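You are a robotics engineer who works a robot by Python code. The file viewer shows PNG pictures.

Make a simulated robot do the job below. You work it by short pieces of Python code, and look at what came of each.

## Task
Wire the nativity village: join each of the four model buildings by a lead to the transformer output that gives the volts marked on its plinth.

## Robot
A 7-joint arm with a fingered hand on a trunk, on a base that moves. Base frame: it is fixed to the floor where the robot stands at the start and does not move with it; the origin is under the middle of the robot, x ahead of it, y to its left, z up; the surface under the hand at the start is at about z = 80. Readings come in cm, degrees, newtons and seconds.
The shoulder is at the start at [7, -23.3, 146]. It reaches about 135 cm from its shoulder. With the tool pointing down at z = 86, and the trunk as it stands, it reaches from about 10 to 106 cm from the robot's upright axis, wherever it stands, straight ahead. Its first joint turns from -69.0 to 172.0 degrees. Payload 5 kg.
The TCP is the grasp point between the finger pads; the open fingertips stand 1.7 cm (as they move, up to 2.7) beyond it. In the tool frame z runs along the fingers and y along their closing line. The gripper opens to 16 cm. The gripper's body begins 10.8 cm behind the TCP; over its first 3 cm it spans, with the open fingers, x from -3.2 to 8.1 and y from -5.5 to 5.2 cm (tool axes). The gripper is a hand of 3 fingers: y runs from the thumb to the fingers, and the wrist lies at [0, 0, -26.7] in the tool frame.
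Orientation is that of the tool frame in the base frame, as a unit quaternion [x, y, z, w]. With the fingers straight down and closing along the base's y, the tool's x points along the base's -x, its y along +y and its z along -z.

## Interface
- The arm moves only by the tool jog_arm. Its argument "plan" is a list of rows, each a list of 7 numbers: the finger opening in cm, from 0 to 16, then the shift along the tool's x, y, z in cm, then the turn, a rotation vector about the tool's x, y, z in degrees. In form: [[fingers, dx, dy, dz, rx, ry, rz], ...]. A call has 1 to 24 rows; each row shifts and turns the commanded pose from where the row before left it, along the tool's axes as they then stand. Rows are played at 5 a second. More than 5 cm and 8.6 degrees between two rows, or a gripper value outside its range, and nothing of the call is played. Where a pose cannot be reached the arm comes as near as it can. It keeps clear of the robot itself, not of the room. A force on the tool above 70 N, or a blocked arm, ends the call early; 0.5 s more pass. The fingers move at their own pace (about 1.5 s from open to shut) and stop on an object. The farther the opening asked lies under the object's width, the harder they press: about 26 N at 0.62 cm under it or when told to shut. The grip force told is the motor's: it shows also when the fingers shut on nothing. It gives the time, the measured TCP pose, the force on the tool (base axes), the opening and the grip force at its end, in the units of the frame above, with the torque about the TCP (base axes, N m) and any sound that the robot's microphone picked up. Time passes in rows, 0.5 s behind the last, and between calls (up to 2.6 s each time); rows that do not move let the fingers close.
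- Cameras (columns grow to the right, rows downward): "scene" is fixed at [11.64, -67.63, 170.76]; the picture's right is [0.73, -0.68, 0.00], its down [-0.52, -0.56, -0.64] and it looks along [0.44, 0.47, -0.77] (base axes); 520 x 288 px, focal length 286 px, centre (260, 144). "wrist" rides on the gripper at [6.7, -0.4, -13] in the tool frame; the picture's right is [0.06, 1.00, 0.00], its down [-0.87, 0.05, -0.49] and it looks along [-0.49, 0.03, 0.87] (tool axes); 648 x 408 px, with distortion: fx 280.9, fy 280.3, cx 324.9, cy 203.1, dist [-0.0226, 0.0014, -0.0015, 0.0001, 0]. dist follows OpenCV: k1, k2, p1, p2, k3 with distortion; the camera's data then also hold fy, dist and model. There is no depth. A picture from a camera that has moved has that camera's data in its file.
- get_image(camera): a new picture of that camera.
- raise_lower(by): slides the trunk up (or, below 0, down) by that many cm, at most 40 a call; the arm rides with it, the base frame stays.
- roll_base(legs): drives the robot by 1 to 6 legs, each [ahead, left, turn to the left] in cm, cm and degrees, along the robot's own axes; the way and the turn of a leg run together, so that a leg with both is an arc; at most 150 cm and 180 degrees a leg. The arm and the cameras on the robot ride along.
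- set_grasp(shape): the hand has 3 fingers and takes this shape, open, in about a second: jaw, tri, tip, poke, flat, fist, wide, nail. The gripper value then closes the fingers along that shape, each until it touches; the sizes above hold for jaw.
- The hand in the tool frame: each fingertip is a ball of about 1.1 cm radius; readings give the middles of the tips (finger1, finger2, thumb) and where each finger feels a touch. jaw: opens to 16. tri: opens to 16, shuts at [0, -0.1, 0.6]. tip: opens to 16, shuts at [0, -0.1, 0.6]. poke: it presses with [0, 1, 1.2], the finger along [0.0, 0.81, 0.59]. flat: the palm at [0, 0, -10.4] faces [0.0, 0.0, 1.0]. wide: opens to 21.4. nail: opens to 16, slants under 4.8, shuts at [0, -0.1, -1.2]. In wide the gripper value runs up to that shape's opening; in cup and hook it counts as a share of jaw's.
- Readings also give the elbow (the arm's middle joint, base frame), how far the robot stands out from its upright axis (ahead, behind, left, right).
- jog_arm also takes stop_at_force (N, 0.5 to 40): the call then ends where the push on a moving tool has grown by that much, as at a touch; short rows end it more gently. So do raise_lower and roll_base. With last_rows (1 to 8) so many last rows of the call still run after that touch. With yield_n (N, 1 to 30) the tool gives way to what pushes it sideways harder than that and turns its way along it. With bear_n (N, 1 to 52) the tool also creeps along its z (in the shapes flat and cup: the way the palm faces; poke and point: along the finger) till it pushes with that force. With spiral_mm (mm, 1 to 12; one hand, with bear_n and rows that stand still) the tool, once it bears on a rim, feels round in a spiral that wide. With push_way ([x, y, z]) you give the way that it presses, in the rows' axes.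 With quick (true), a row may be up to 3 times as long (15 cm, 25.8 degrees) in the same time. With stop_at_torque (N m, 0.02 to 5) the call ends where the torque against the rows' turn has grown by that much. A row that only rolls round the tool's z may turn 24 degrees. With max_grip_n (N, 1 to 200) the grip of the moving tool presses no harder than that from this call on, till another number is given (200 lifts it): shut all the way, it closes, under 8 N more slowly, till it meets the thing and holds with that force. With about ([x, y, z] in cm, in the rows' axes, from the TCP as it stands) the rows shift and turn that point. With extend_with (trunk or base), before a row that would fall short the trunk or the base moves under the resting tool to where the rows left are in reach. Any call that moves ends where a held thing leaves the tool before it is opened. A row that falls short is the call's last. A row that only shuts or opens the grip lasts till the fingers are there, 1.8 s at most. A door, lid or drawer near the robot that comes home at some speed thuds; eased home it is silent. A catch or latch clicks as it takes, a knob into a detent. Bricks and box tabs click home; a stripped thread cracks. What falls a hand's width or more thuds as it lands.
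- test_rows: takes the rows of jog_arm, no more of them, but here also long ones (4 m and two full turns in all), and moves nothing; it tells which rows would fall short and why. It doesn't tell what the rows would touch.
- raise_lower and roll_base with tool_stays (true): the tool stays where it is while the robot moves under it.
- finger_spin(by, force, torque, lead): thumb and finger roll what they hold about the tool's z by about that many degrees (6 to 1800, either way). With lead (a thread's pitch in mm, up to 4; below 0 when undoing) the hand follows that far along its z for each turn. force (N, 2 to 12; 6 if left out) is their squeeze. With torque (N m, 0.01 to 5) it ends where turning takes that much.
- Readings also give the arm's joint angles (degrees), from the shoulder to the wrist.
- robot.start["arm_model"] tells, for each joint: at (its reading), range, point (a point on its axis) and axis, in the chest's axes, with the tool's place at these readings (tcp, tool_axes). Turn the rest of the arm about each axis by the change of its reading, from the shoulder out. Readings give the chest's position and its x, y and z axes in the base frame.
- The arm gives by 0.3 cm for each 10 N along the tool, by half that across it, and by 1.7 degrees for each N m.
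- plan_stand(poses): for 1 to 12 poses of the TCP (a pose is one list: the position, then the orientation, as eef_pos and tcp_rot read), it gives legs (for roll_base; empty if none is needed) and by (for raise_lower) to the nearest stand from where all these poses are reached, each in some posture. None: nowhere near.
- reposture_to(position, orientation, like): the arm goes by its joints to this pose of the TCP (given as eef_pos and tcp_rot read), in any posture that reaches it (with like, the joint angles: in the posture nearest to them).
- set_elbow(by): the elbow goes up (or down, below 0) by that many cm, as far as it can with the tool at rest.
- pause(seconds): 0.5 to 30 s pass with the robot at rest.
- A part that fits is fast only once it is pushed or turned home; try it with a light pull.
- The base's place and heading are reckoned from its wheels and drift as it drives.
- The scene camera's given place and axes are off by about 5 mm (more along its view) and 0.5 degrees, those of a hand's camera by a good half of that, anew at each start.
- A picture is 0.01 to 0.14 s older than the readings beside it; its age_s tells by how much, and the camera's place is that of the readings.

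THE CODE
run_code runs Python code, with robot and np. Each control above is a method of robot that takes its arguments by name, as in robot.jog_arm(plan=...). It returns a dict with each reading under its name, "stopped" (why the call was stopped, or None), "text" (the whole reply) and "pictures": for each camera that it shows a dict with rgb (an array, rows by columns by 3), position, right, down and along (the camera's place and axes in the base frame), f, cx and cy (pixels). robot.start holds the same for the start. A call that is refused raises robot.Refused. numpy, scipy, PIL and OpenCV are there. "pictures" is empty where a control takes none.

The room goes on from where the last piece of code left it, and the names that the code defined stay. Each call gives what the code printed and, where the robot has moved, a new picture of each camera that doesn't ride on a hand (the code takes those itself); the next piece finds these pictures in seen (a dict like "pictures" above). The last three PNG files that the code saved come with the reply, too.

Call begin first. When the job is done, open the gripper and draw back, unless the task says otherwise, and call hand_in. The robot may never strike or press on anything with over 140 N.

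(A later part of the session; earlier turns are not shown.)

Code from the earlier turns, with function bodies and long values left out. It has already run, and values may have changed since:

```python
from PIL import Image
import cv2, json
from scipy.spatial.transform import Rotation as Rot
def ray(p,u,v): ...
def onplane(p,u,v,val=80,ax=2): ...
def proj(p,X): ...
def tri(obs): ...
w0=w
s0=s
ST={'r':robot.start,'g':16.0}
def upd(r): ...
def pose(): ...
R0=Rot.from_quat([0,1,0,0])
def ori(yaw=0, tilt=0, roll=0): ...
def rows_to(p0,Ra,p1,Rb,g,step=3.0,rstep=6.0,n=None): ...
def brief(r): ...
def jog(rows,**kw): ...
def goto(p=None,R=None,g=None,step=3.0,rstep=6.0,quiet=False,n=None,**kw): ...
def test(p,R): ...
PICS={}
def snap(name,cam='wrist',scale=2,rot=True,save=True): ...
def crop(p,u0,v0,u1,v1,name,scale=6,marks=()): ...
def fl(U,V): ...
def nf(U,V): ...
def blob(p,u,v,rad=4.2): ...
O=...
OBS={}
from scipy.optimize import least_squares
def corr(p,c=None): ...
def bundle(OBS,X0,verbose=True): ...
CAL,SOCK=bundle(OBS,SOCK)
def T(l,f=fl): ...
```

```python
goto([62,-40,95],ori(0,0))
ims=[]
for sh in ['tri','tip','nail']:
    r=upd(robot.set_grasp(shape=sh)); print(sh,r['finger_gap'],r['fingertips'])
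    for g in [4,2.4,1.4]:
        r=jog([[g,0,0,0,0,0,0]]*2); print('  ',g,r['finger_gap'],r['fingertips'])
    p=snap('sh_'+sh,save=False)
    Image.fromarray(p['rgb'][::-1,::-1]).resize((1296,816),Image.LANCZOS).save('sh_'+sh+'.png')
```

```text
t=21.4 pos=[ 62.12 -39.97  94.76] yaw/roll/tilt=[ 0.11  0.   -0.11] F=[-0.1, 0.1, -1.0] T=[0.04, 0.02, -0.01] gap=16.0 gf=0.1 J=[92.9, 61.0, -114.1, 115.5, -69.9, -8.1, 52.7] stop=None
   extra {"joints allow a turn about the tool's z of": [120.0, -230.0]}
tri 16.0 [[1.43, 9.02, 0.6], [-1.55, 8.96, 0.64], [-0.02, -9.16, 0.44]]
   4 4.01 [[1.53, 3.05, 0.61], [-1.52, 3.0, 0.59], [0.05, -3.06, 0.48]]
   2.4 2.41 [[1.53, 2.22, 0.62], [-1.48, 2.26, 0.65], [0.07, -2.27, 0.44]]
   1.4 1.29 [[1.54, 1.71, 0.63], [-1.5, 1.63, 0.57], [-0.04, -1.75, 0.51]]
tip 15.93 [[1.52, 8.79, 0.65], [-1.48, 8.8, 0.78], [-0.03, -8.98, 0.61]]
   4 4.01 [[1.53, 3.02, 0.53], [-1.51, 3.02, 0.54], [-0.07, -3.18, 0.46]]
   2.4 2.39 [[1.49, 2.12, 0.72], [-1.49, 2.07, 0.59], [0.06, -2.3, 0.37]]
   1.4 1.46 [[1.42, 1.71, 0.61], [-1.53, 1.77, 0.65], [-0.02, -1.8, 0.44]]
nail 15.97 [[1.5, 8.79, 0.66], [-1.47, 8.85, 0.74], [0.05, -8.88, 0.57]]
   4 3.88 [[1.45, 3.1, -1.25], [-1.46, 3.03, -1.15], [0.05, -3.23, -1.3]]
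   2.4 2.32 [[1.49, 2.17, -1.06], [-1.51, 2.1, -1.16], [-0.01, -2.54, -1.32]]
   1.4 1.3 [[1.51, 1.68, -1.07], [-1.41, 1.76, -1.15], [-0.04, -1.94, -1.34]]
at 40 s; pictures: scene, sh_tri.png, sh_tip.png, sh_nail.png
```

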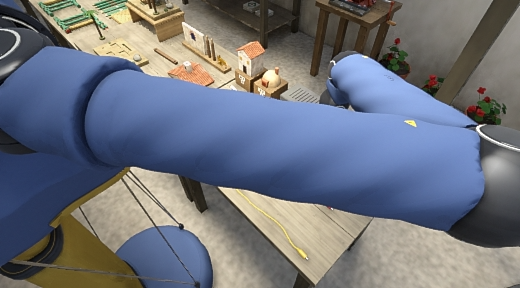

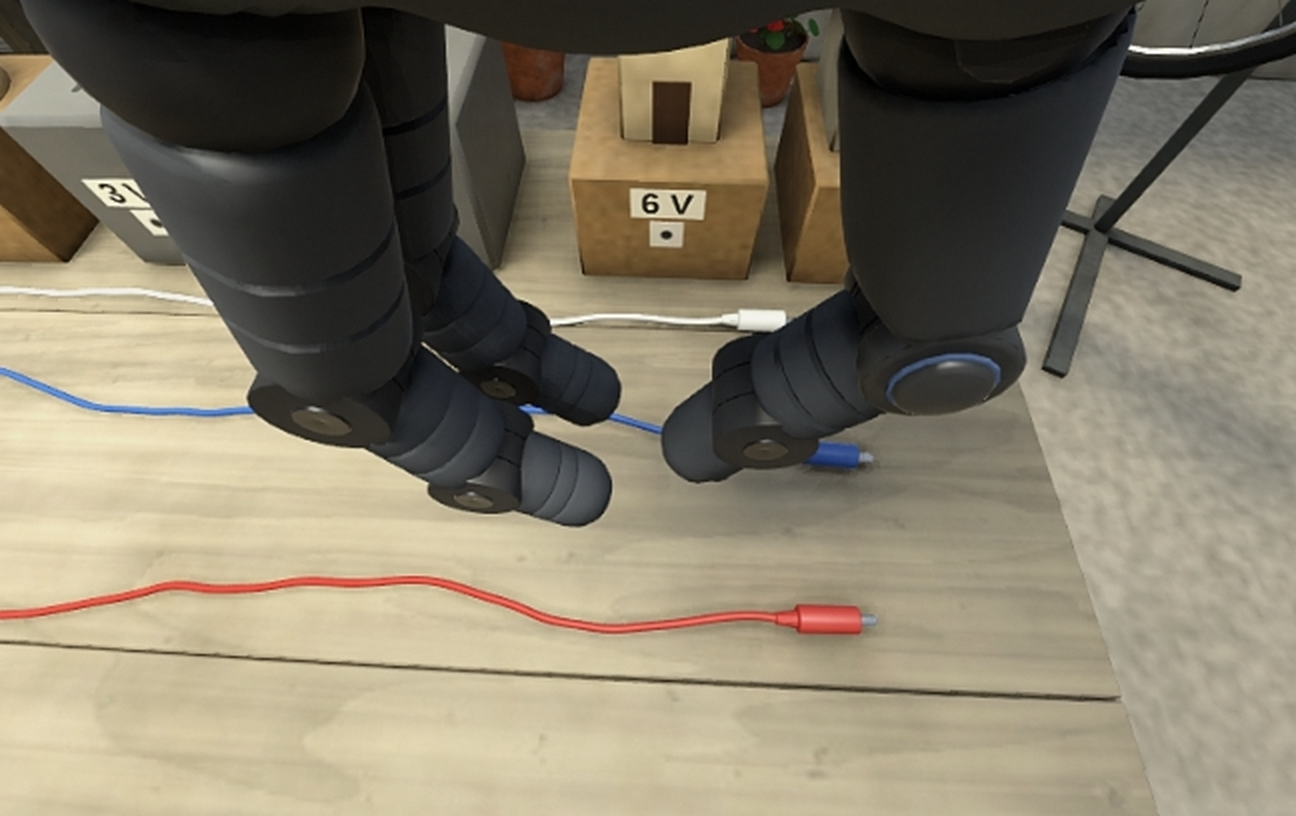

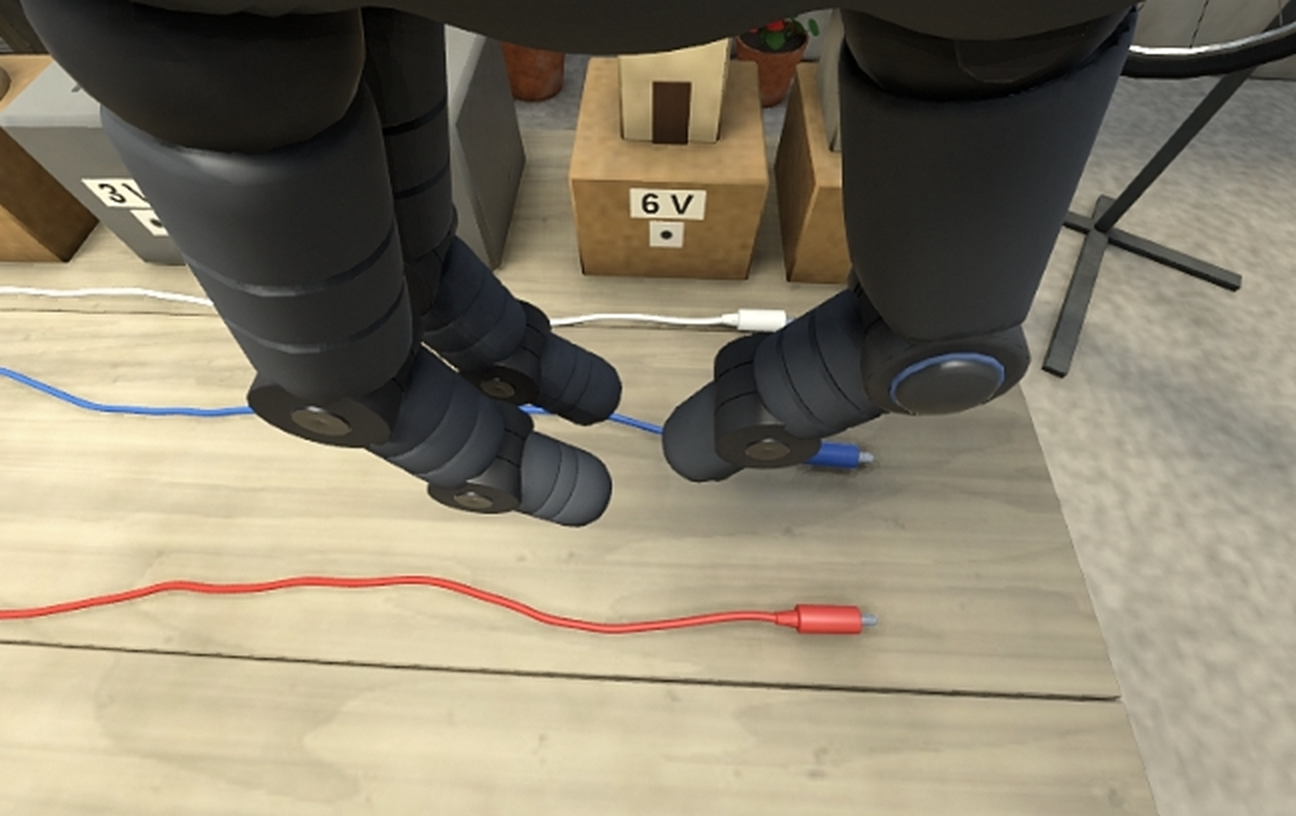

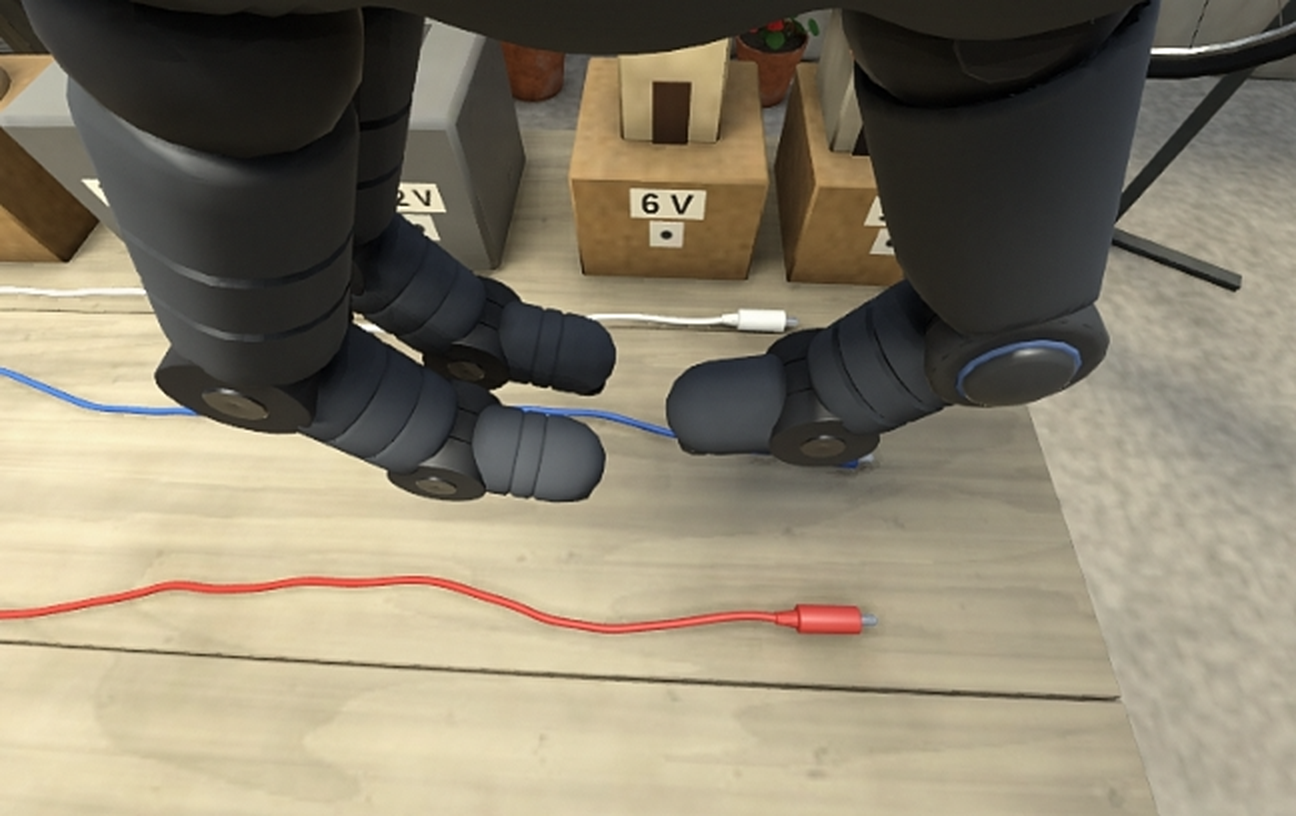

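```python
def toolcam(p=None):
    # nominal wrist camera in the tool frame (mean over pictures) with calibration
    P=[];Ms=[]
    for n,q in PICS.items():
        if 'dist' not in q: continue
        t,R=q['tcp']; P.append(R.inv().apply(q['position']-t)); Ms.append(R.inv().as_matrix()@np.stack([q['right'],q['down'],q['along']],1))
    M=Rot.from_matrix(np.array(Ms)).mean().as_matrix()
    q=dict(PICS['w1']); q['position']=np.mean(P,0); q['right'],q['down'],q['along']=M.T
    return corr(q)
TC=toolcam(); print(TC['position'],TC['along'])
for nm,(U,V,x) in dict(tip_f1_dist=(474,498,2.6),tip_f1_prox=(320,420,2.9),tip_th_dist=(768,449,1.2),tip_th_prox=(946,384,1.6),
     nail_f1_dist=(435,486,2.6),nail_f1_prox=(235,403,2.9),nail_th_dist=(822,446,1.2),nail_th_prox=(1018,374,1.6)).items():
    print(nm,onplane(TC,*fl(U,V),x,0))
for X in [[1.42, 1.71, 0.61], [-1.53, 1.77, 0.65], [-0.02, -1.8, 0.44]]:
    u,v=proj(TC,X); print((647.25-u)*2,(407.25-v)*2)
print('red R',onplane(corr(PICS['sh_nail']),*fl(829,619),80.6))
r=jog([[6,0,0,0,0,0,0]])
goto([60.3,-47.5,88],ori(-90,0),rstep=8)
def show(n,scale=2):
    Image.fromarray(PICS[n]['rgb'][::-1,::-1]).resize((648*scale,408*scale),Image.LANCZOS).save(n+'.png')
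def look(n):
    p=snap(n,save=False); show(n); return p
look('r1');
```

```text
[  6.83  -0.43 -13.01] [-0.5   0.03  0.87]
tip_f1_dist [ 2.6   3.67 -1.2 ]
tip_f1_prox [ 2.9   4.98 -5.26]
tip_th_dist [ 1.2  -2.85 -1.55]
tip_th_prox [ 1.6  -5.12 -5.14]
nail_f1_dist [ 2.6   4.34 -1.82]
nail_f1_prox [ 2.9   6.11 -5.7 ]
nail_th_dist [ 1.2  -3.99 -1.83]
nail_th_prox [ 1.6  -6.09 -5.53]
576.3377224029424 483.91769660981606
586.4538372864107 388.269261612361
712.3749830319939 438.0949205941961
red R [ 60.19 -48.53  80.6 ]
t=44.4 pos=[ 60.13 -47.39  88.05] yaw/roll/tilt=[-89.84   0.16   0.16] F=[0.1, 0.0, -0.1] T=[0.0, 0.0, -0.02] gap=6.01 gf=0.1 J=[83.7, 67.0, -110.7, 110.6, -65.8, -11.9, 131.6] stop=None
   extra {"joints allow a turn about the tool's z of": [40.0, -300.0]}
at 44 s; pictures: scene, r1.png
```

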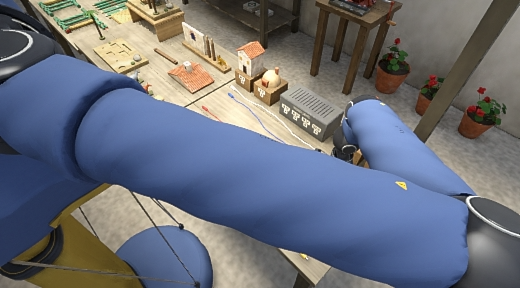

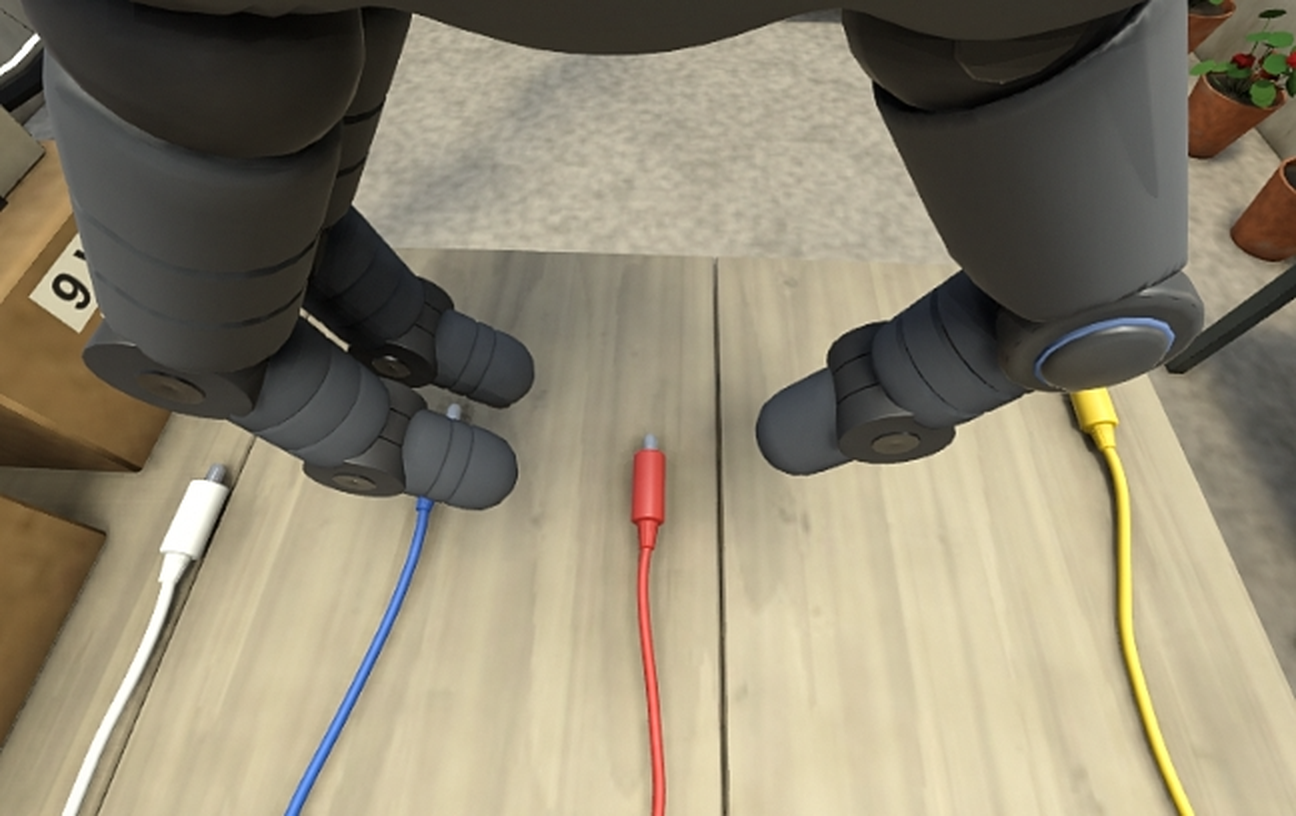

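```python
r=upd(robot.set_grasp(shape='tip')); ST['g']=16
r=jog([[3.4,0,0,0,0,0,0]]*2)
goto([64.5,-55,85],ori(-90,0))
r=goto([64.5,-55,80.5],ori(-90,0),step=0.2,stop_at_force=2)
print(r['text'])
r=jog([[3.4,0,0,0,0,0,0]]*3); brief(r)
goto([64.5,-55,85],ori(-90,0))
goto([68.7,-48.3,84.5],ori(-90,0))
look('b1');
```

```text
t=49.6 pos=[ 64.49 -55.11  85.02] yaw/roll/tilt=[-89.84   0.16   0.  ] F=[0.9, 0.5, 1.0] T=[-0.01, 0.0, -0.02] gap=3.42 gf=0.1 J=[83.6, 67.0, -112.5, 99.3, -62.2, -7.3, 121.0] stop=None
   extra {"joints allow a turn about the tool's z of": [50.0, -300.0]}
t=53.5 pos=[ 64.83 -55.03  81.82] yaw/roll/tilt=[-90.32  -0.16   0.  ] F=[-0.3, 0.5, -0.2] T=[-0.01, 0.02, -0.01] gap=3.43 gf=0.1 J=[80.7, 65.5, -112.4, 96.9, -59.9, -7.8, 120.4] stop=stopped in row 17: the force on the tool changed by as much as was asked; the commanded pose now lies on the row's line, as far along as the tool got
   extra {"joints allow a turn about the tool's z of": [50.0, -300.0], 'stopped in row 17': "the force on the tool changed by as much as was asked; the commanded pose now lies on the row's line, as far along as the tool got"}
t: 53.5
eef_pos: [64.83, -55.03, 81.82]
tcp_rot: [0.709, 0.705, -0.001, -0.001]
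contact_force: [-0.3, 0.5, -0.2]
wrist_torque: [-0.01, 0.02, -0.01]
finger_gap: 3.43
grasp_force: 0.1
shape: tip
fingertips: [[1.54, 2.72, 0.51], [-1.53, 2.77, 0.58], [0.04, -2.94, 0.56]]
joint angles: [80.7, 65.5, -112.4, 96.9, -59.9, -7.8, 120.4]
elbow: [32.68, -73.06, 140.15]
joints allow a turn about the tool's z of: [50.0, -300.0]
trunk travel left (down, up): [-84.9, 9.1]
robot x, y, heading: [-0.05, -0.25, -0.0]
stands out: [72.3, 28.0, 28.0, 82.8]
chest position: [0.54, -0.87, 145.91]
chest axes: [[1.0, 0.0, -0.0036], [0.0, 1.0, 0.0058], [0.0036, -0.0058, 1.0]]
stopped in row 17: the force on the tool changed by as much as was asked; the commanded pose now lies on the row's line, as far along as the tool got
t=54.1 pos=[ 64.84 -55.03  81.83] yaw/roll/tilt=[-90.32  -0.16   0.  ] F=[0.6, 0.2, -0.4] T=[0.01, -0.01, 0.0] gap=3.43 gf=0.0 J=[80.7, 65.5, -112.4, 96.9, -59.9, -7.8, 120.4] stop=None
   extra {'mean force': [0.15, -0.19, -0.12], "joints allow a turn about the tool's z of": [50.0, -300.0]}
t=55.0 pos=[ 64.45 -54.95  85.09] yaw/roll/tilt=[-89.68  -0.08   0.08] F=[-0.2, -0.1, 0.4] T=[0.01, 0.03, -0.01] gap=3.43 gf=0.1 J=[82.5, 67.1, -111.1, 99.3, -62.9, -7.7, 120.8] stop=None
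   extra {"joints allow a turn about the tool's z of": [50.0, -300.0]}
t=56.0 pos=[ 68.72 -48.54  84.76] yaw/roll/tilt=[-90.16  -0.16   0.  ] F=[-1.0, 0.2, 0.5] T=[-0.02, 0.02, 0.01] gap=3.43 gf=0.1 J=[82.9, 60.1, -110.8, 97.7, -63.8, -7.3, 126.8] stop=None
   extra {"joints allow a turn about the tool's z of": [50.0, -300.0]}
at 56 s; pictures: scene, b1.png
```

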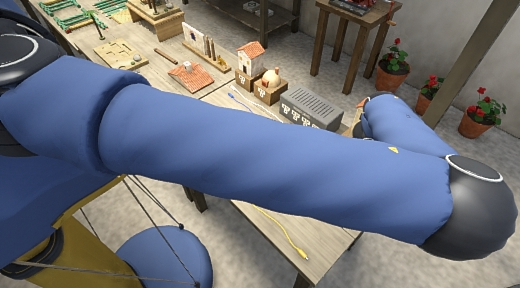

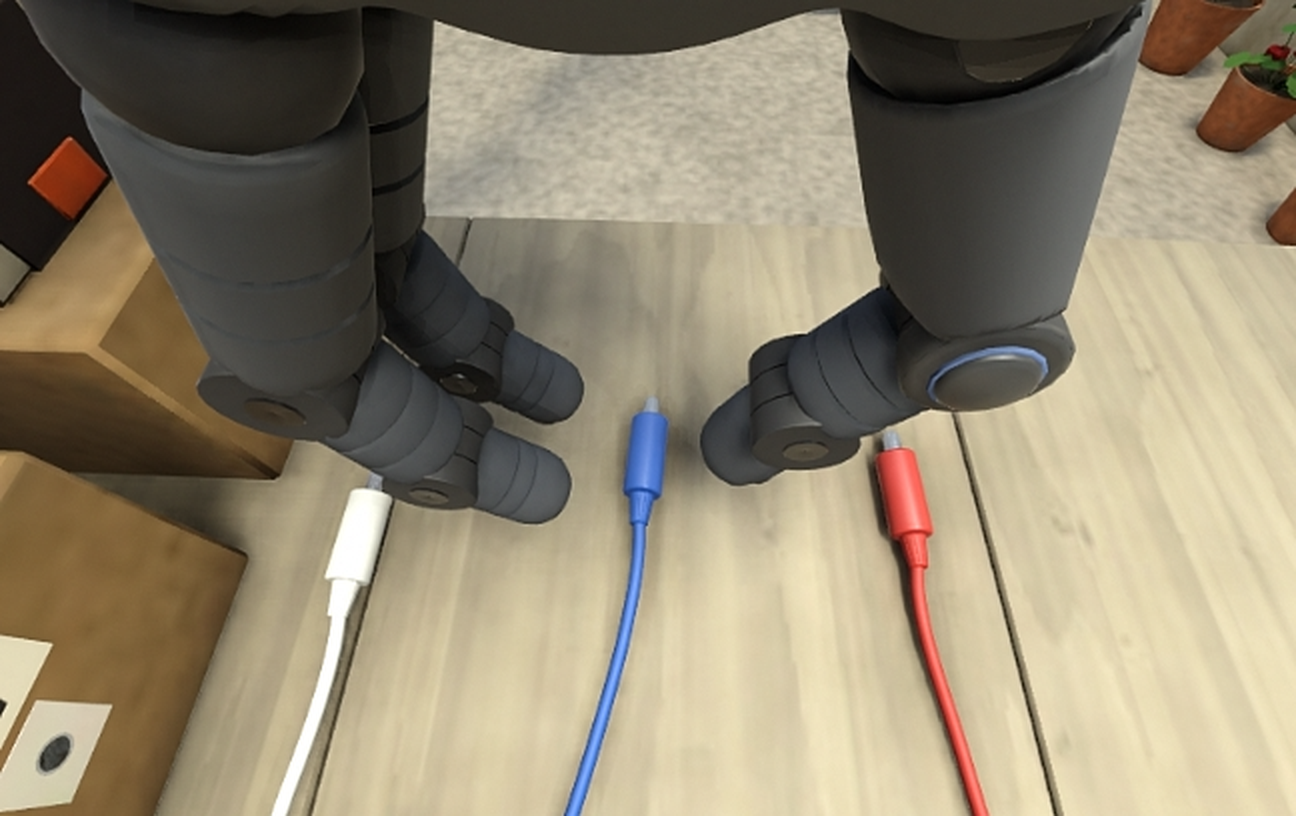

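```python
def flipcrop(n,U0,V0,U1,V1,name,scale=4,polys=(),marks=()):
    # coordinates of the flipped 2x picture
    im=np.array(Image.fromarray(PICS[n]['rgb'][::-1,::-1]).resize(((U1-U0)*scale,(V1-V0)*scale),Image.BICUBIC,box=(U0/2,V0/2,U1/2,V1/2)))
    def m(uv): return (int(round(((647.5-uv[0])*2-U0)*scale)),int(round(((407.5-uv[1])*2-V0)*scale)))
    for U in range((U0+19)//20*20,U1,20):
        x=int((U+.5-U0)*scale); cv2.line(im,(x,0),(x,8),(255,0,255),1); cv2.putText(im,str(U),(x-12,20),0,.4,(255,0,255),1)
    for V in range((V0+19)//20*20,V1,20):
        y=int((V+.5-V0)*scale); cv2.line(im,(0,y),(8,y),(255,0,255),1); cv2.putText(im,str(V),(10,y+4),0,.4,(255,0,255),1)
    for pl in polys: cv2.polylines(im,[np.array([m(q) for q in pl],np.int32)],True,(0,255,0),1,cv2.LINE_AA)
    for q in marks: cv2.drawMarker(im,m(q),(255,0,255),cv2.MARKER_CROSS,14,1)
    if name: Image.fromarray(im).save(name+'.png')
    return im
def projN(p,X):
    X=np.atleast_2d(X)-p['position']
    c=np.stack([X@p['right'],X@p['down'],X@p['along']],1)
    x=c[:,0]/c[:,2];y=c[:,1]/c[:,2]
    if 'dist' not in p: return np.stack([p['cx']+p['f']*x,p['cy']+p['f']*y],1)
    k1,k2,p1,p2,k3=p['dist'];r2=x*x+y*y;d=1+k1*r2+k2*r2*r2
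    return np.stack([p['cx']+p['f']*(x*d+2*p1*x*y+p2*(r2+2*x*x)),p['cy']+p['fy']*(y*d+p1*(r2+2*y*y)+2*p2*x*y)],1)
DIM=dict(L=3.0,r=0.7,pin=1.0,pr=0.27,rel=1.0,r1=0.42,r2=0.32)
def circ(c,a,r,n=32):
    e1=np.cross(a,[0.01,0.02,1.]);e1/=np.linalg.norm(e1);e2=np.cross(a,e1);t=np.linspace(0,2*np.pi,n,endpoint=False)
    return c+r*(np.outer(np.cos(t),e1)+np.outer(np.sin(t),e2))
def hull(P): return cv2.convexHull(P.astype(np.float32))[:,0,:]
def plugpolys(p,F,a,D=None):
    D=D or DIM; a=np.array(a,float)/np.linalg.norm(a);F=np.array(F,float)
    B=F-a*D['L']
    body=hull(projN(p,np.vstack([circ(F,a,D['r']),circ(B,a,D['r'])])))
    pin=hull(projN(p,np.vstack([circ(F,a,D['pr']),circ(F+a*(D['pin']-.25),a,D['pr']),circ(F+a*D['pin'],a,D['pr']*.5)])))
    rel=hull(projN(p,np.vstack([circ(B,a,D['r1']),circ(B-a*D['rel'],a,D['r2'])])))
    return [body,pin,rel]
def dirv(yaw,pitch=0):
    y,p=np.radians([yaw,pitch]); return np.array([np.cos(y)*np.cos(p),np.sin(y)*np.cos(p),np.sin(p)])
p=corr(PICS['b1'])
F=onplane(p,*fl(650,421),80.7);B=onplane(p,*fl(642,490),80.7);print(F,B,np.linalg.norm(F-B))
flipcrop('b1',590,380,700,550,'c1',6,polys=plugpolys(p,F,F-B))
p2=corr(PICS['a_4'])
flipcrop('a_4',450,610,630,700,'c2',6,polys=plugpolys(p2,F,F-B))
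p2=corr(PICS['sh_nail'])
flipcrop('sh_nail',750,580,900,660,'c3',7,polys=plugpolys(p2,[60.2,-50,80.7],[0,-1,0]));
```

```text
[ 68.59 -50.94  80.7 ] [ 68.73 -48.4   80.7 ] 2.5497580282005683
at 56 s; pictures: c1.png, c2.png, c3.png
```

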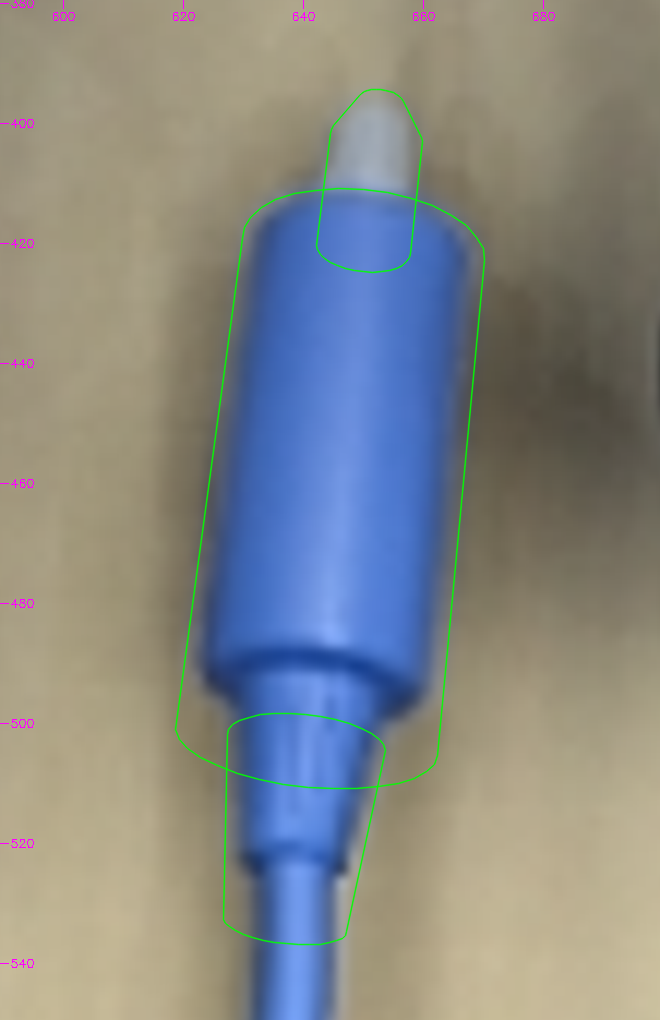

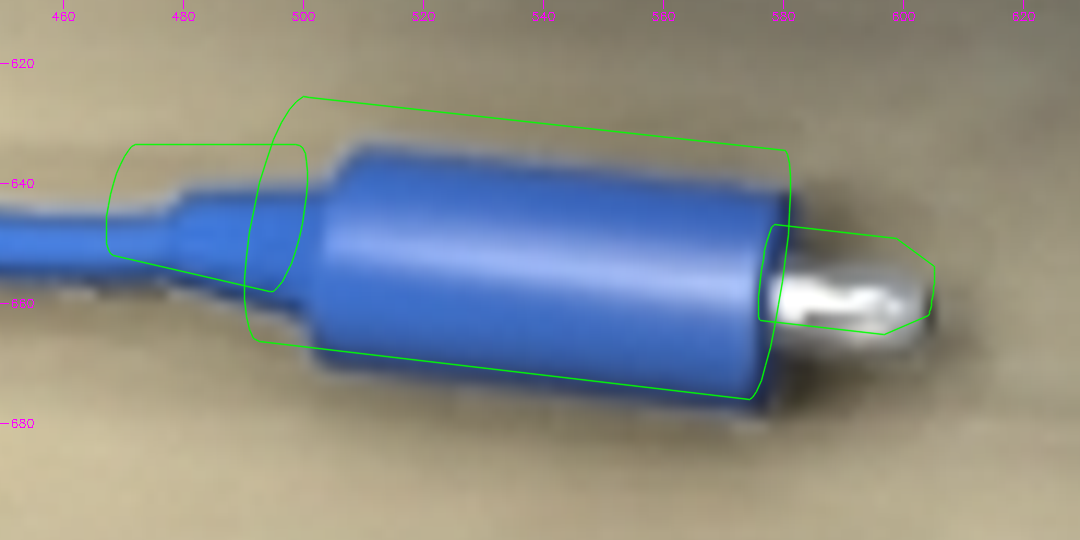

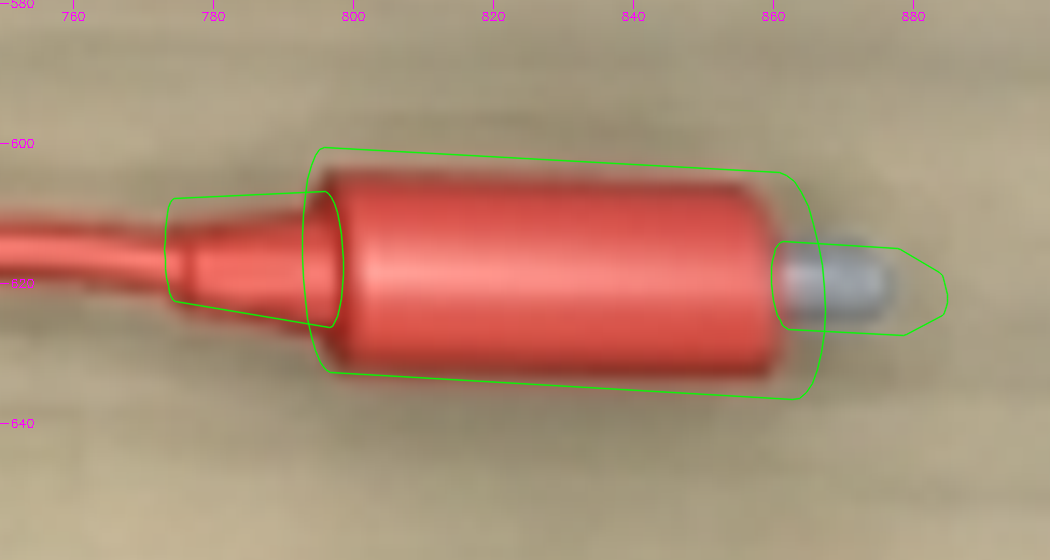

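```python
DIM=dict(L=2.7,r=0.64,pin=0.95,pr=0.27,rel=0.9,r1=0.42,r2=0.3)
def T(l):
    X,res=tri([(corr(PICS[n]),*(nf if n in('w0','w1') else fl)(U,V)) for n,U,V in l]); return X,np.array(res).round(1).tolist()
print('H wall bottom R',T([('a_1',741,306),('w0',486,440),('a_2',490,291)]))
print('H eave R',T([('a_1',785,72),('w0',447,517),('a_2',464,53)]))
print('H ridge',onplane(corr(w0),*nf(512,545),20.4,1))
print('H plinth top R',T([('a_1',766,338),('w0',479,419),('a_2',508,321)]))
print('S eave L',T([('a_4',558,172),('a_3',874,189)]))
print('S ridge',onplane(corr(PICS['a_4']),*fl(678,93),-53.64,1))
print('S wall bottom L',T([('a_4',579,282),('a_3',873,295)]))
print('W wall bottom L',T([('a_3',613,279),('a_t3',845,297),('sh_nail',623,139)]))
print('T top R',T([('a_t3',668,268),('a_3',410,250),('w1',473,487)]))
print('O door',T([('a_2',652,305),('a_1',913,321)]))
PICS['s0']=dict(s0)
print('tower ridge',onplane(s0,*(np.array([1098,305])/3-.33),-40.1,1))
```

```text
H wall bottom R (array([82.21, 15.99, 88.16]), [[-0.3, 0.9], [0.8, -0.7], [-1.1, 0.3]])
H eave R (array([82.32, 15.61, 97.6 ]), [[-0.0, 1.4], [-0.0, -0.1], [-0.3, -1.3]])
H ridge [82.31 20.4  99.97]
H plinth top R (array([80.94, 15.04, 87.26]), [[1.9, 0.5], [-1.0, -0.0], [-0.2, -0.6]])
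S eave L (array([ 83.61, -48.73,  92.99]), [[0.0, 0.9], [0.2, -0.8]])
S ridge [ 67.75 -53.64  99.07]
S wall bottom L (array([ 82.29, -49.56,  88.56]), [[-0.0, 1.4], [0.2, -1.4]])
W wall bottom L (array([ 83.82, -37.42,  88.14]), [[-0.2, -0.1], [0.1, 0.8], [-0.0, -0.7]])
T top R (array([ 81.37, -28.81,  90.38]), [[1.0, 0.6], [-0.5, -0.5], [-0.4, -0.1]])
O door (array([81.27,  8.53, 88.27]), [[0.0, -0.2], [-0.0, 0.2]])
tower ridge [ 82.8  -40.1  109.94]
at 56 s; pictures: none, as the robot has not moved
```

```python
def add(k,l,isblob=False,rad=5):
    for n,U,V in l:
        u,v=fl(U,V)
        if isblob: u,v=blob(PICS[n],u,v,rad)
        OBS.setdefault(k,[]).append((n,u,v))
    if k not in SOCK: SOCK[k]=tri([(PICS[n],u,v) for n,u,v in OBS[k]])[0]
add('W',[('sh_nail',666,235)],True,4); add('W',[('b1',55,752)])
add('cWBR',[('b1',247,555),('r1',105,535),('a_3',758,441),('a_4',516,430),('sh_nail',748,278)])
add('cSBL',[('b1',277,478),('r1',137,470),('a_3',806,445),('a_4',565,432),('sh_nail',789,281)])
add('ptB',[('b1',652,404),('r1',454,410),('a_3',957,679),('a_4',597,662),('sh_tip',867,457)])
add('ptR',[('b1',891,440),('r1',651,441),('sh_nail',871,620)])
add('ptW',[('r1',216,473),('a_3',822,490),('a_4',552,478),('sh_nail',795,321)])
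CAL,SOCK=bundle(OBS,SOCK)
TC=toolcam(); print(TC['position'])
def ballpoly(p,c,r=1.1):
    c=np.array(c,float); d=c-p['position']; d/=np.linalg.norm(d); return projN(p,circ(c,d,r))
flipcrop('b1',480,320,800,560,'c1',4,polys=[ballpoly(TC,c) for c in [[1.5,2.75,.6],[-1.5,2.75,.6],[0,-2.88,.5]]])
flipcrop('sh_tip',480,320,800,560,'c2',4,polys=[ballpoly(TC,c) for c in [[1.5,1.75,.6],[-1.5,1.75,.6],[0,-1.85,.5]]]);
```

```text
cal [-0.26 -0.03  0.36 -0.06 -0.35 -0.16] +- [0.14 0.08 0.07 0.06 0.14 0.14] chi 49.50877000281998 69
H [80.21 20.32 83.59] [0.13 0.08 0.19]
O [80.46  6.83 83.52] [0.11 0.08 0.17]
T3 [80.7  -8.28 83.48] [0.08 0.09 0.17]
T6 [ 80.72 -13.91  83.53] [0.09 0.08 0.18]
T9 [ 80.83 -19.55  83.5 ] [0.08 0.08 0.18]
T12 [ 80.92 -25.15  83.48] [0.12 0.08 0.2 ]
W [ 81.09 -40.23  83.49] [0.08 0.06 0.18]
S [ 81.31 -53.74  83.46] [0.11 0.07 0.2 ]
cWBR [ 81.34 -45.67  79.65] [0.11 0.06 0.2 ]
cSBL [ 81.38 -48.38  79.63] [0.11 0.06 0.2 ]
ptB [ 68.49 -51.66  80.2 ] [0.06 0.06 0.2 ]
ptR [ 60.07 -50.71  80.11] [0.06 0.07 0.24]
ptW [ 77.64 -48.38  80.04] [0.1  0.06 0.21]
[  7.    -0.52 -12.84]
at 56 s; pictures: c1.png, c2.png
```

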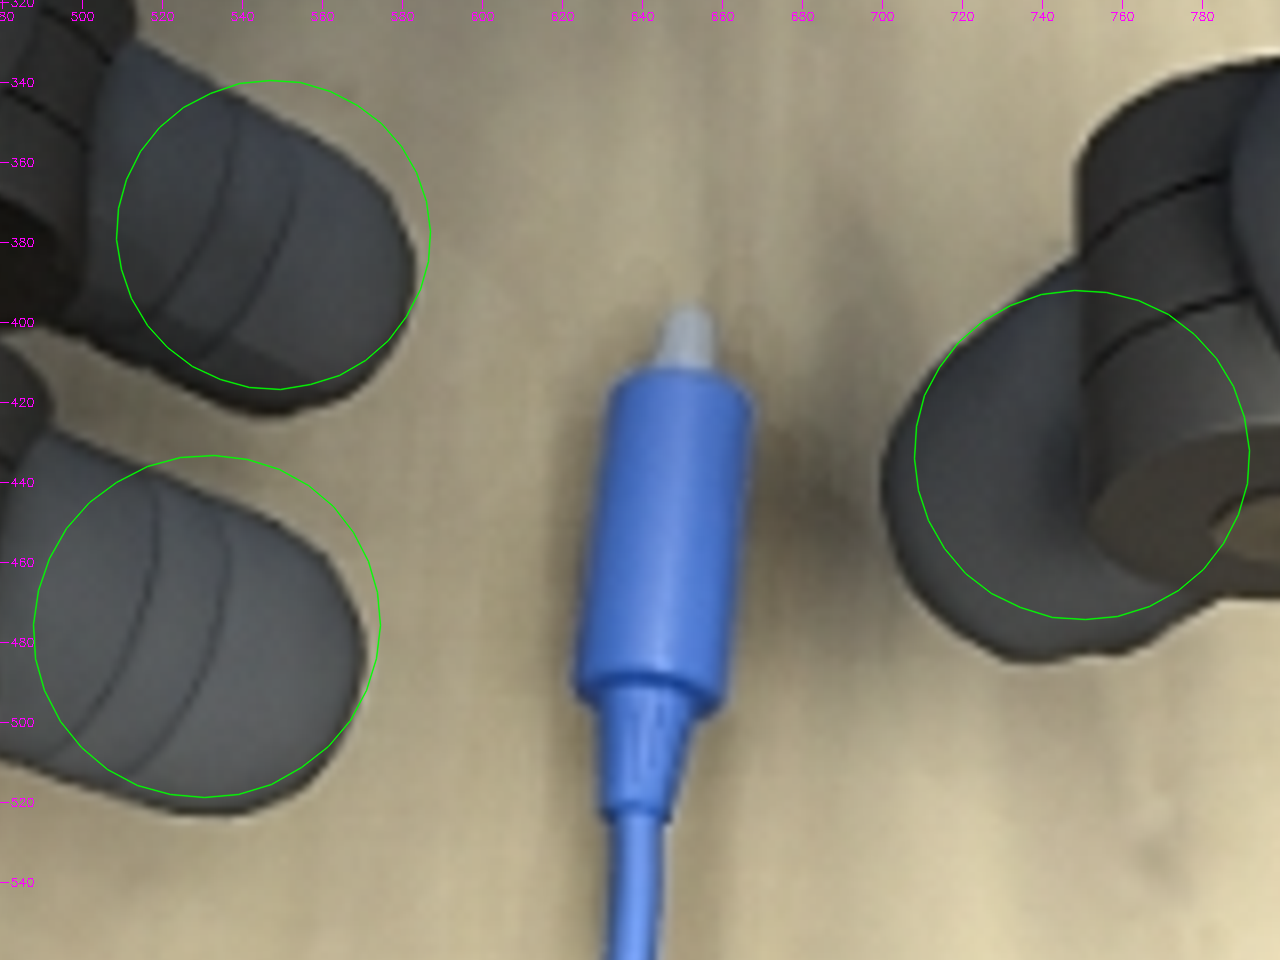

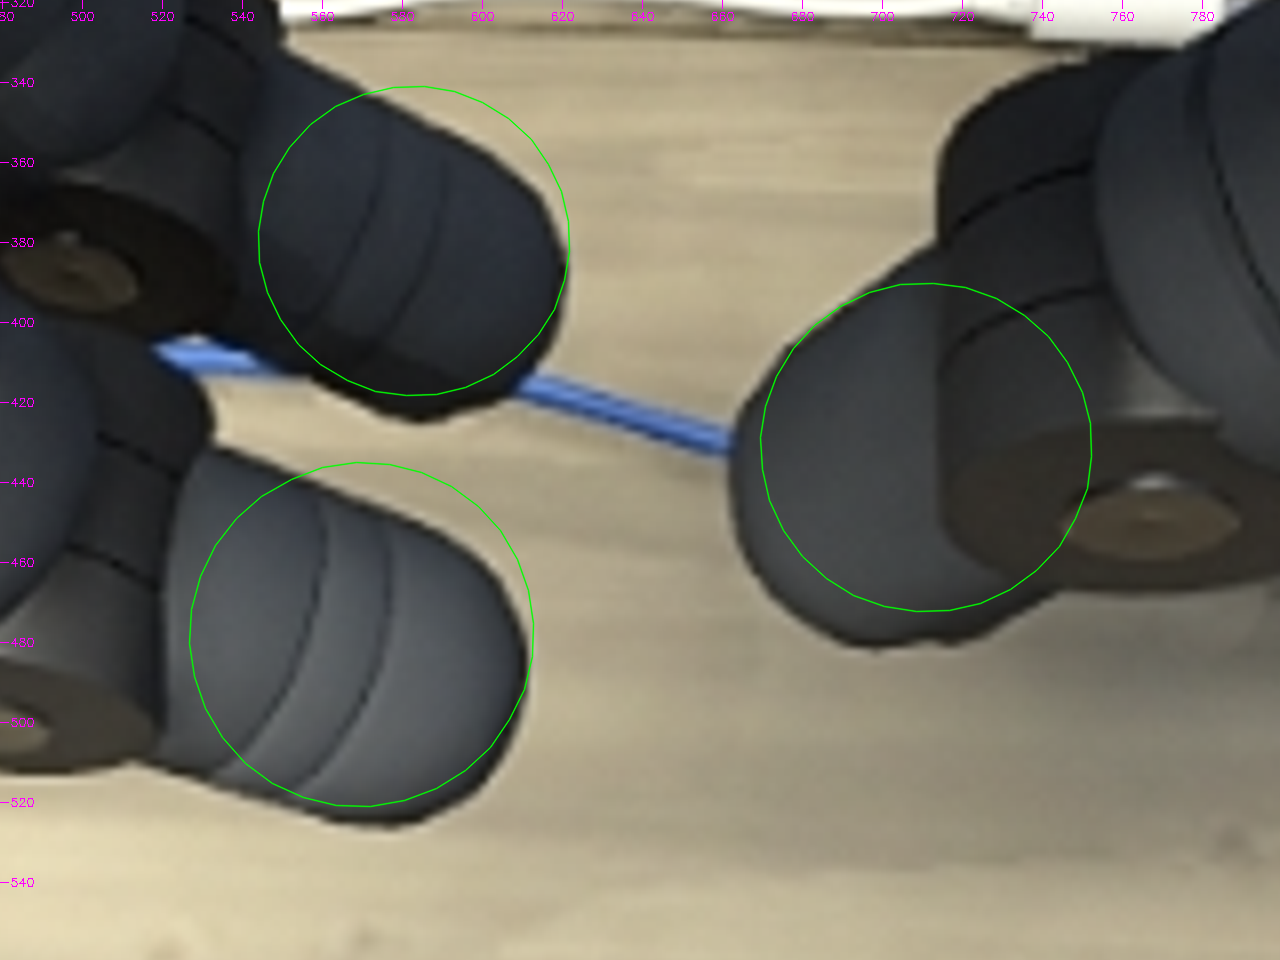

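```python
ZP={'cWBR':80.03,'cSBL':80.03,'ptB':80.62,'ptR':80.62,'ptW':80.62}
def bundle(OBS,X0,verbose=True):
    keys=list(OBS); names=sorted({n for k in keys for n,_,_ in OBS[k]})
    def f(x):
        c=x[:6]; res=[c[:3]/.35,c[3:]/.3]
        cams={}
        for i,n in enumerate(names):
            d=x[6+3*len(keys)+6*i:][:6]
            cams[n]=corr(PICS[n],c+d); res+= [d[:3]/.1,d[3:]/.06]
        for i,k in enumerate(keys):
            for n,u,v in OBS[k]:
                res.append((projN(cams[n],x[6+3*i:9+3*i])[0]-[u,v])/.4)
            if k in ZP: res.append([(x[8+3*i]-ZP[k])/.12])
        return np.concatenate(res)
    x0=np.concatenate([np.zeros(6)]+[X0[k] for k in keys]+[np.zeros(6*len(names))])
    s=least_squares(f,x0); cov=np.linalg.inv(s.jac.T@s.jac); sd=np.sqrt(np.diag(cov))
    if verbose:
        print('cal',s.x[:6],'+-',sd[:6],'chi',2*s.cost,len(s.fun)-len(x0))
        for i,k in enumerate(keys): print(k,s.x[6+3*i:9+3*i],sd[6+3*i:9+3*i])
    return s.x[:6],{k:s.x[6+3*i:9+3*i] for i,k in enumerate(keys)}
CAL,SOCK=bundle(OBS,SOCK)
TC=toolcam(); print(TC['position'])
p=corr(PICS['b1'])
def fitplug(p,Fuv,Buv,z=80.66):
    F=onplane(p,*fl(*Fuv),z);B=onplane(p,*fl(*Buv),z);a=(F-B)/np.linalg.norm(F-B);M=(F+B)/2
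    print('len',np.linalg.norm(F-B).round(2),'front',M+a*DIM['L']/2,'yaw',np.degrees(np.arctan2(a[1],a[0])).round(1))
    return M+a*DIM['L']/2,a
F,a=fitplug(p,(650,420),(641.5,495))
flipcrop('b1',480,320,800,560,'c1',4,polys=[ballpoly(TC,c,r) for c,r in [([1.5,2.75,.6],1),([-1.5,2.75,.6],1),([0,-2.88,.5],1.2)]]+plugpolys(p,F,a));
```

```text
cal [-0.16 -0.07  0.35 -0.1  -0.09 -0.41] +- [0.13 0.08 0.07 0.05 0.08 0.07] chi 55.711463252394815 74
H [80.2  20.26 83.88] [0.13 0.08 0.14]
O [80.45  6.75 83.8 ] [0.11 0.07 0.12]
T3 [80.66 -8.36 83.8 ] [0.08 0.08 0.1 ]
T6 [ 80.67 -13.99  83.87] [0.08 0.08 0.1 ]
T9 [ 80.77 -19.62  83.84] [0.07 0.07 0.09]
T12 [ 80.86 -25.22  83.83] [0.11 0.07 0.12]
W [ 81.02 -40.29  83.86] [0.07 0.05 0.08]
S [ 81.21 -53.76  83.85] [0.1  0.07 0.09]
cWBR [ 81.24 -45.71  80.04] [0.09 0.06 0.08]
cSBL [ 81.28 -48.41  80.03] [0.09 0.06 0.07]
ptB [ 68.42 -51.68  80.62] [0.05 0.06 0.07]
ptR [ 60.05 -50.71  80.58] [0.05 0.06 0.09]
ptW [ 77.5  -48.4   80.49] [0.08 0.06 0.08]
[  6.91  -0.55 -13.18]
len 2.79 front [ 68.44 -50.93  80.66] yaw -93.0
at 56 s; pictures: c1.png
```

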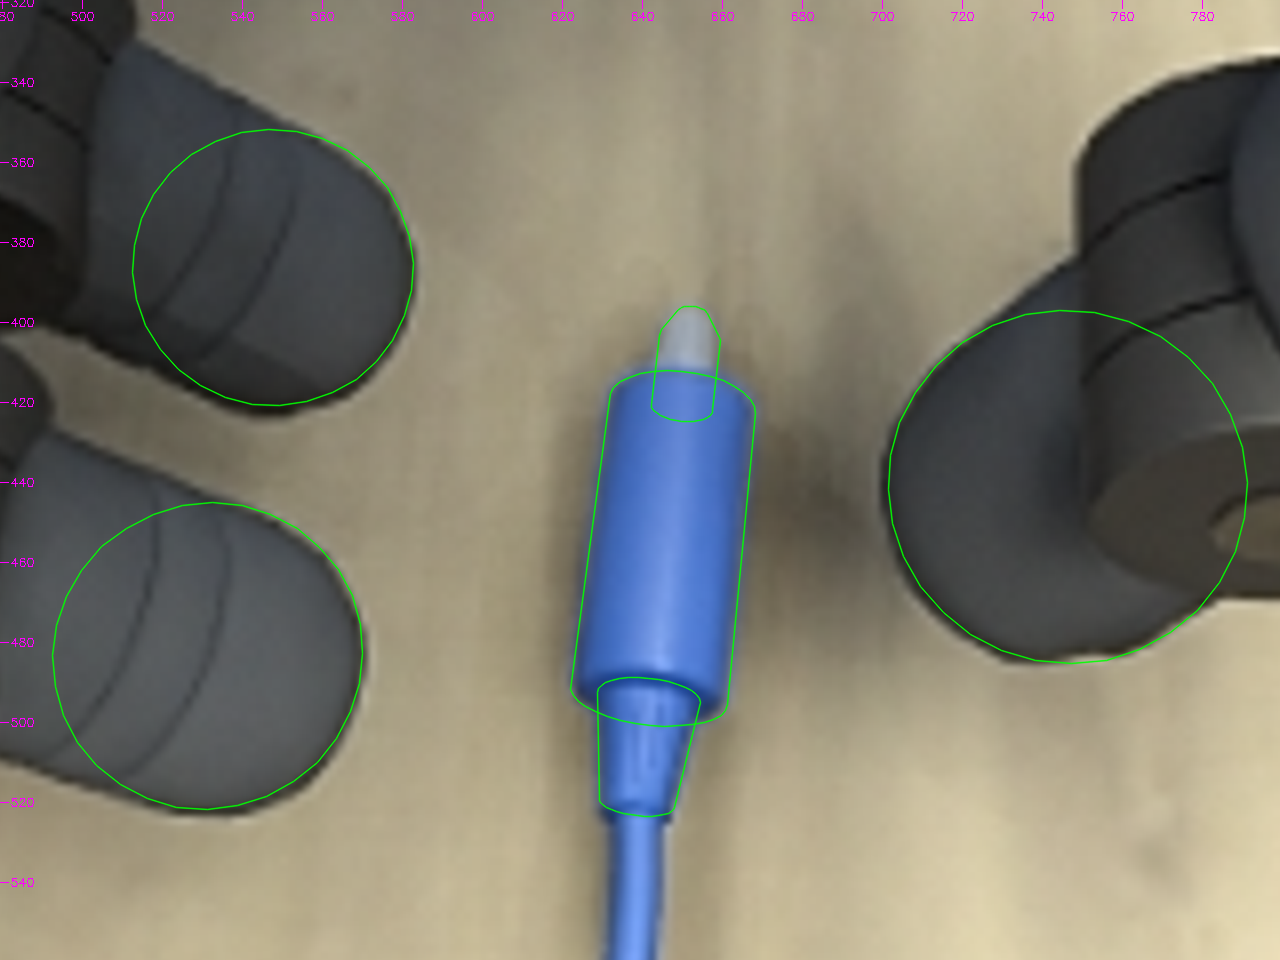

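```python
def brief(r):
    p=np.array(r['eef_pos']);R=Rot.from_quat(r['tcp_rot'])
    e=(R*R0.inv()).as_euler('ZXY',degrees=True)
    print(f"t={r['t']} pos={p} y/r/t={np.array([e[0],e[1],-e[2]]).round(1)} F={r.get('mean force',r['contact_force'])} T={r['wrist_torque']} gap={r['finger_gap']} gf={r['grasp_force']} J={np.array(r['joint angles']).round().astype(int)} stop={r['stopped']}")
    std={'stopped','text','t','eef_pos','tcp_rot','contact_force','wrist_torque','finger_gap','grasp_force','shape','fingertips','joint angles','elbow','trunk travel left (down, up)','robot x, y, heading','stands out','chest position','chest axes','pictures','mean force',"joints allow a turn about the tool's z of"}
    ex={k:v for k,v in r.items() if k not in std and not k.startswith('stopped')}
    if ex: print('   extra',ex)
def grasp_pose(F,a,th=12,back=1.77,z=83):
    yaw=np.degrees(np.arctan2(a[1],a[0]))+th; R=ori(yaw,0)
    G=F-a*back; p=G-R.apply([-0.75,0,0]); p[2]=z
    return p,R
pg,Rg=grasp_pose(F,a,z=83.2); print(pg)
goto(pg,Rg,g=3.0)
pg[2]=81.95
goto(pg,Rg,step=.4)
look('b2')
p=corr(PICS['b2'])
flipcrop('b2',480,300,800,560,'c1',4,polys=plugpolys(p,F,a));
```

```text
[ 68.41 -48.42  83.2 ]
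t=56.8 pos=[ 68.46 -48.36  83.06] y/r/t=[-81.2  -0.1   0.2] F=[0.9, 0.0, 0.6] T=[0.01, 0.01, 0.01] gap=2.9 gf=0.1 J=[  82   60 -112   97  -62   -8  118] stop=None
t=57.9 pos=[ 68.31 -48.38  81.94] y/r/t=[-80.7   0.3  -0.1] F=[-0.2, -0.7, 2.3] T=[0.02, 0.04, 0.0] gap=2.95 gf=0.1 J=[  81   60 -112   97  -61   -8  117] stop=None
   extra {'touch': [[1.32, 2.49, 1.82], None, [-0.16, -2.99, 1.88]]}
at 58 s; pictures: scene, b2.png, c1.png
```

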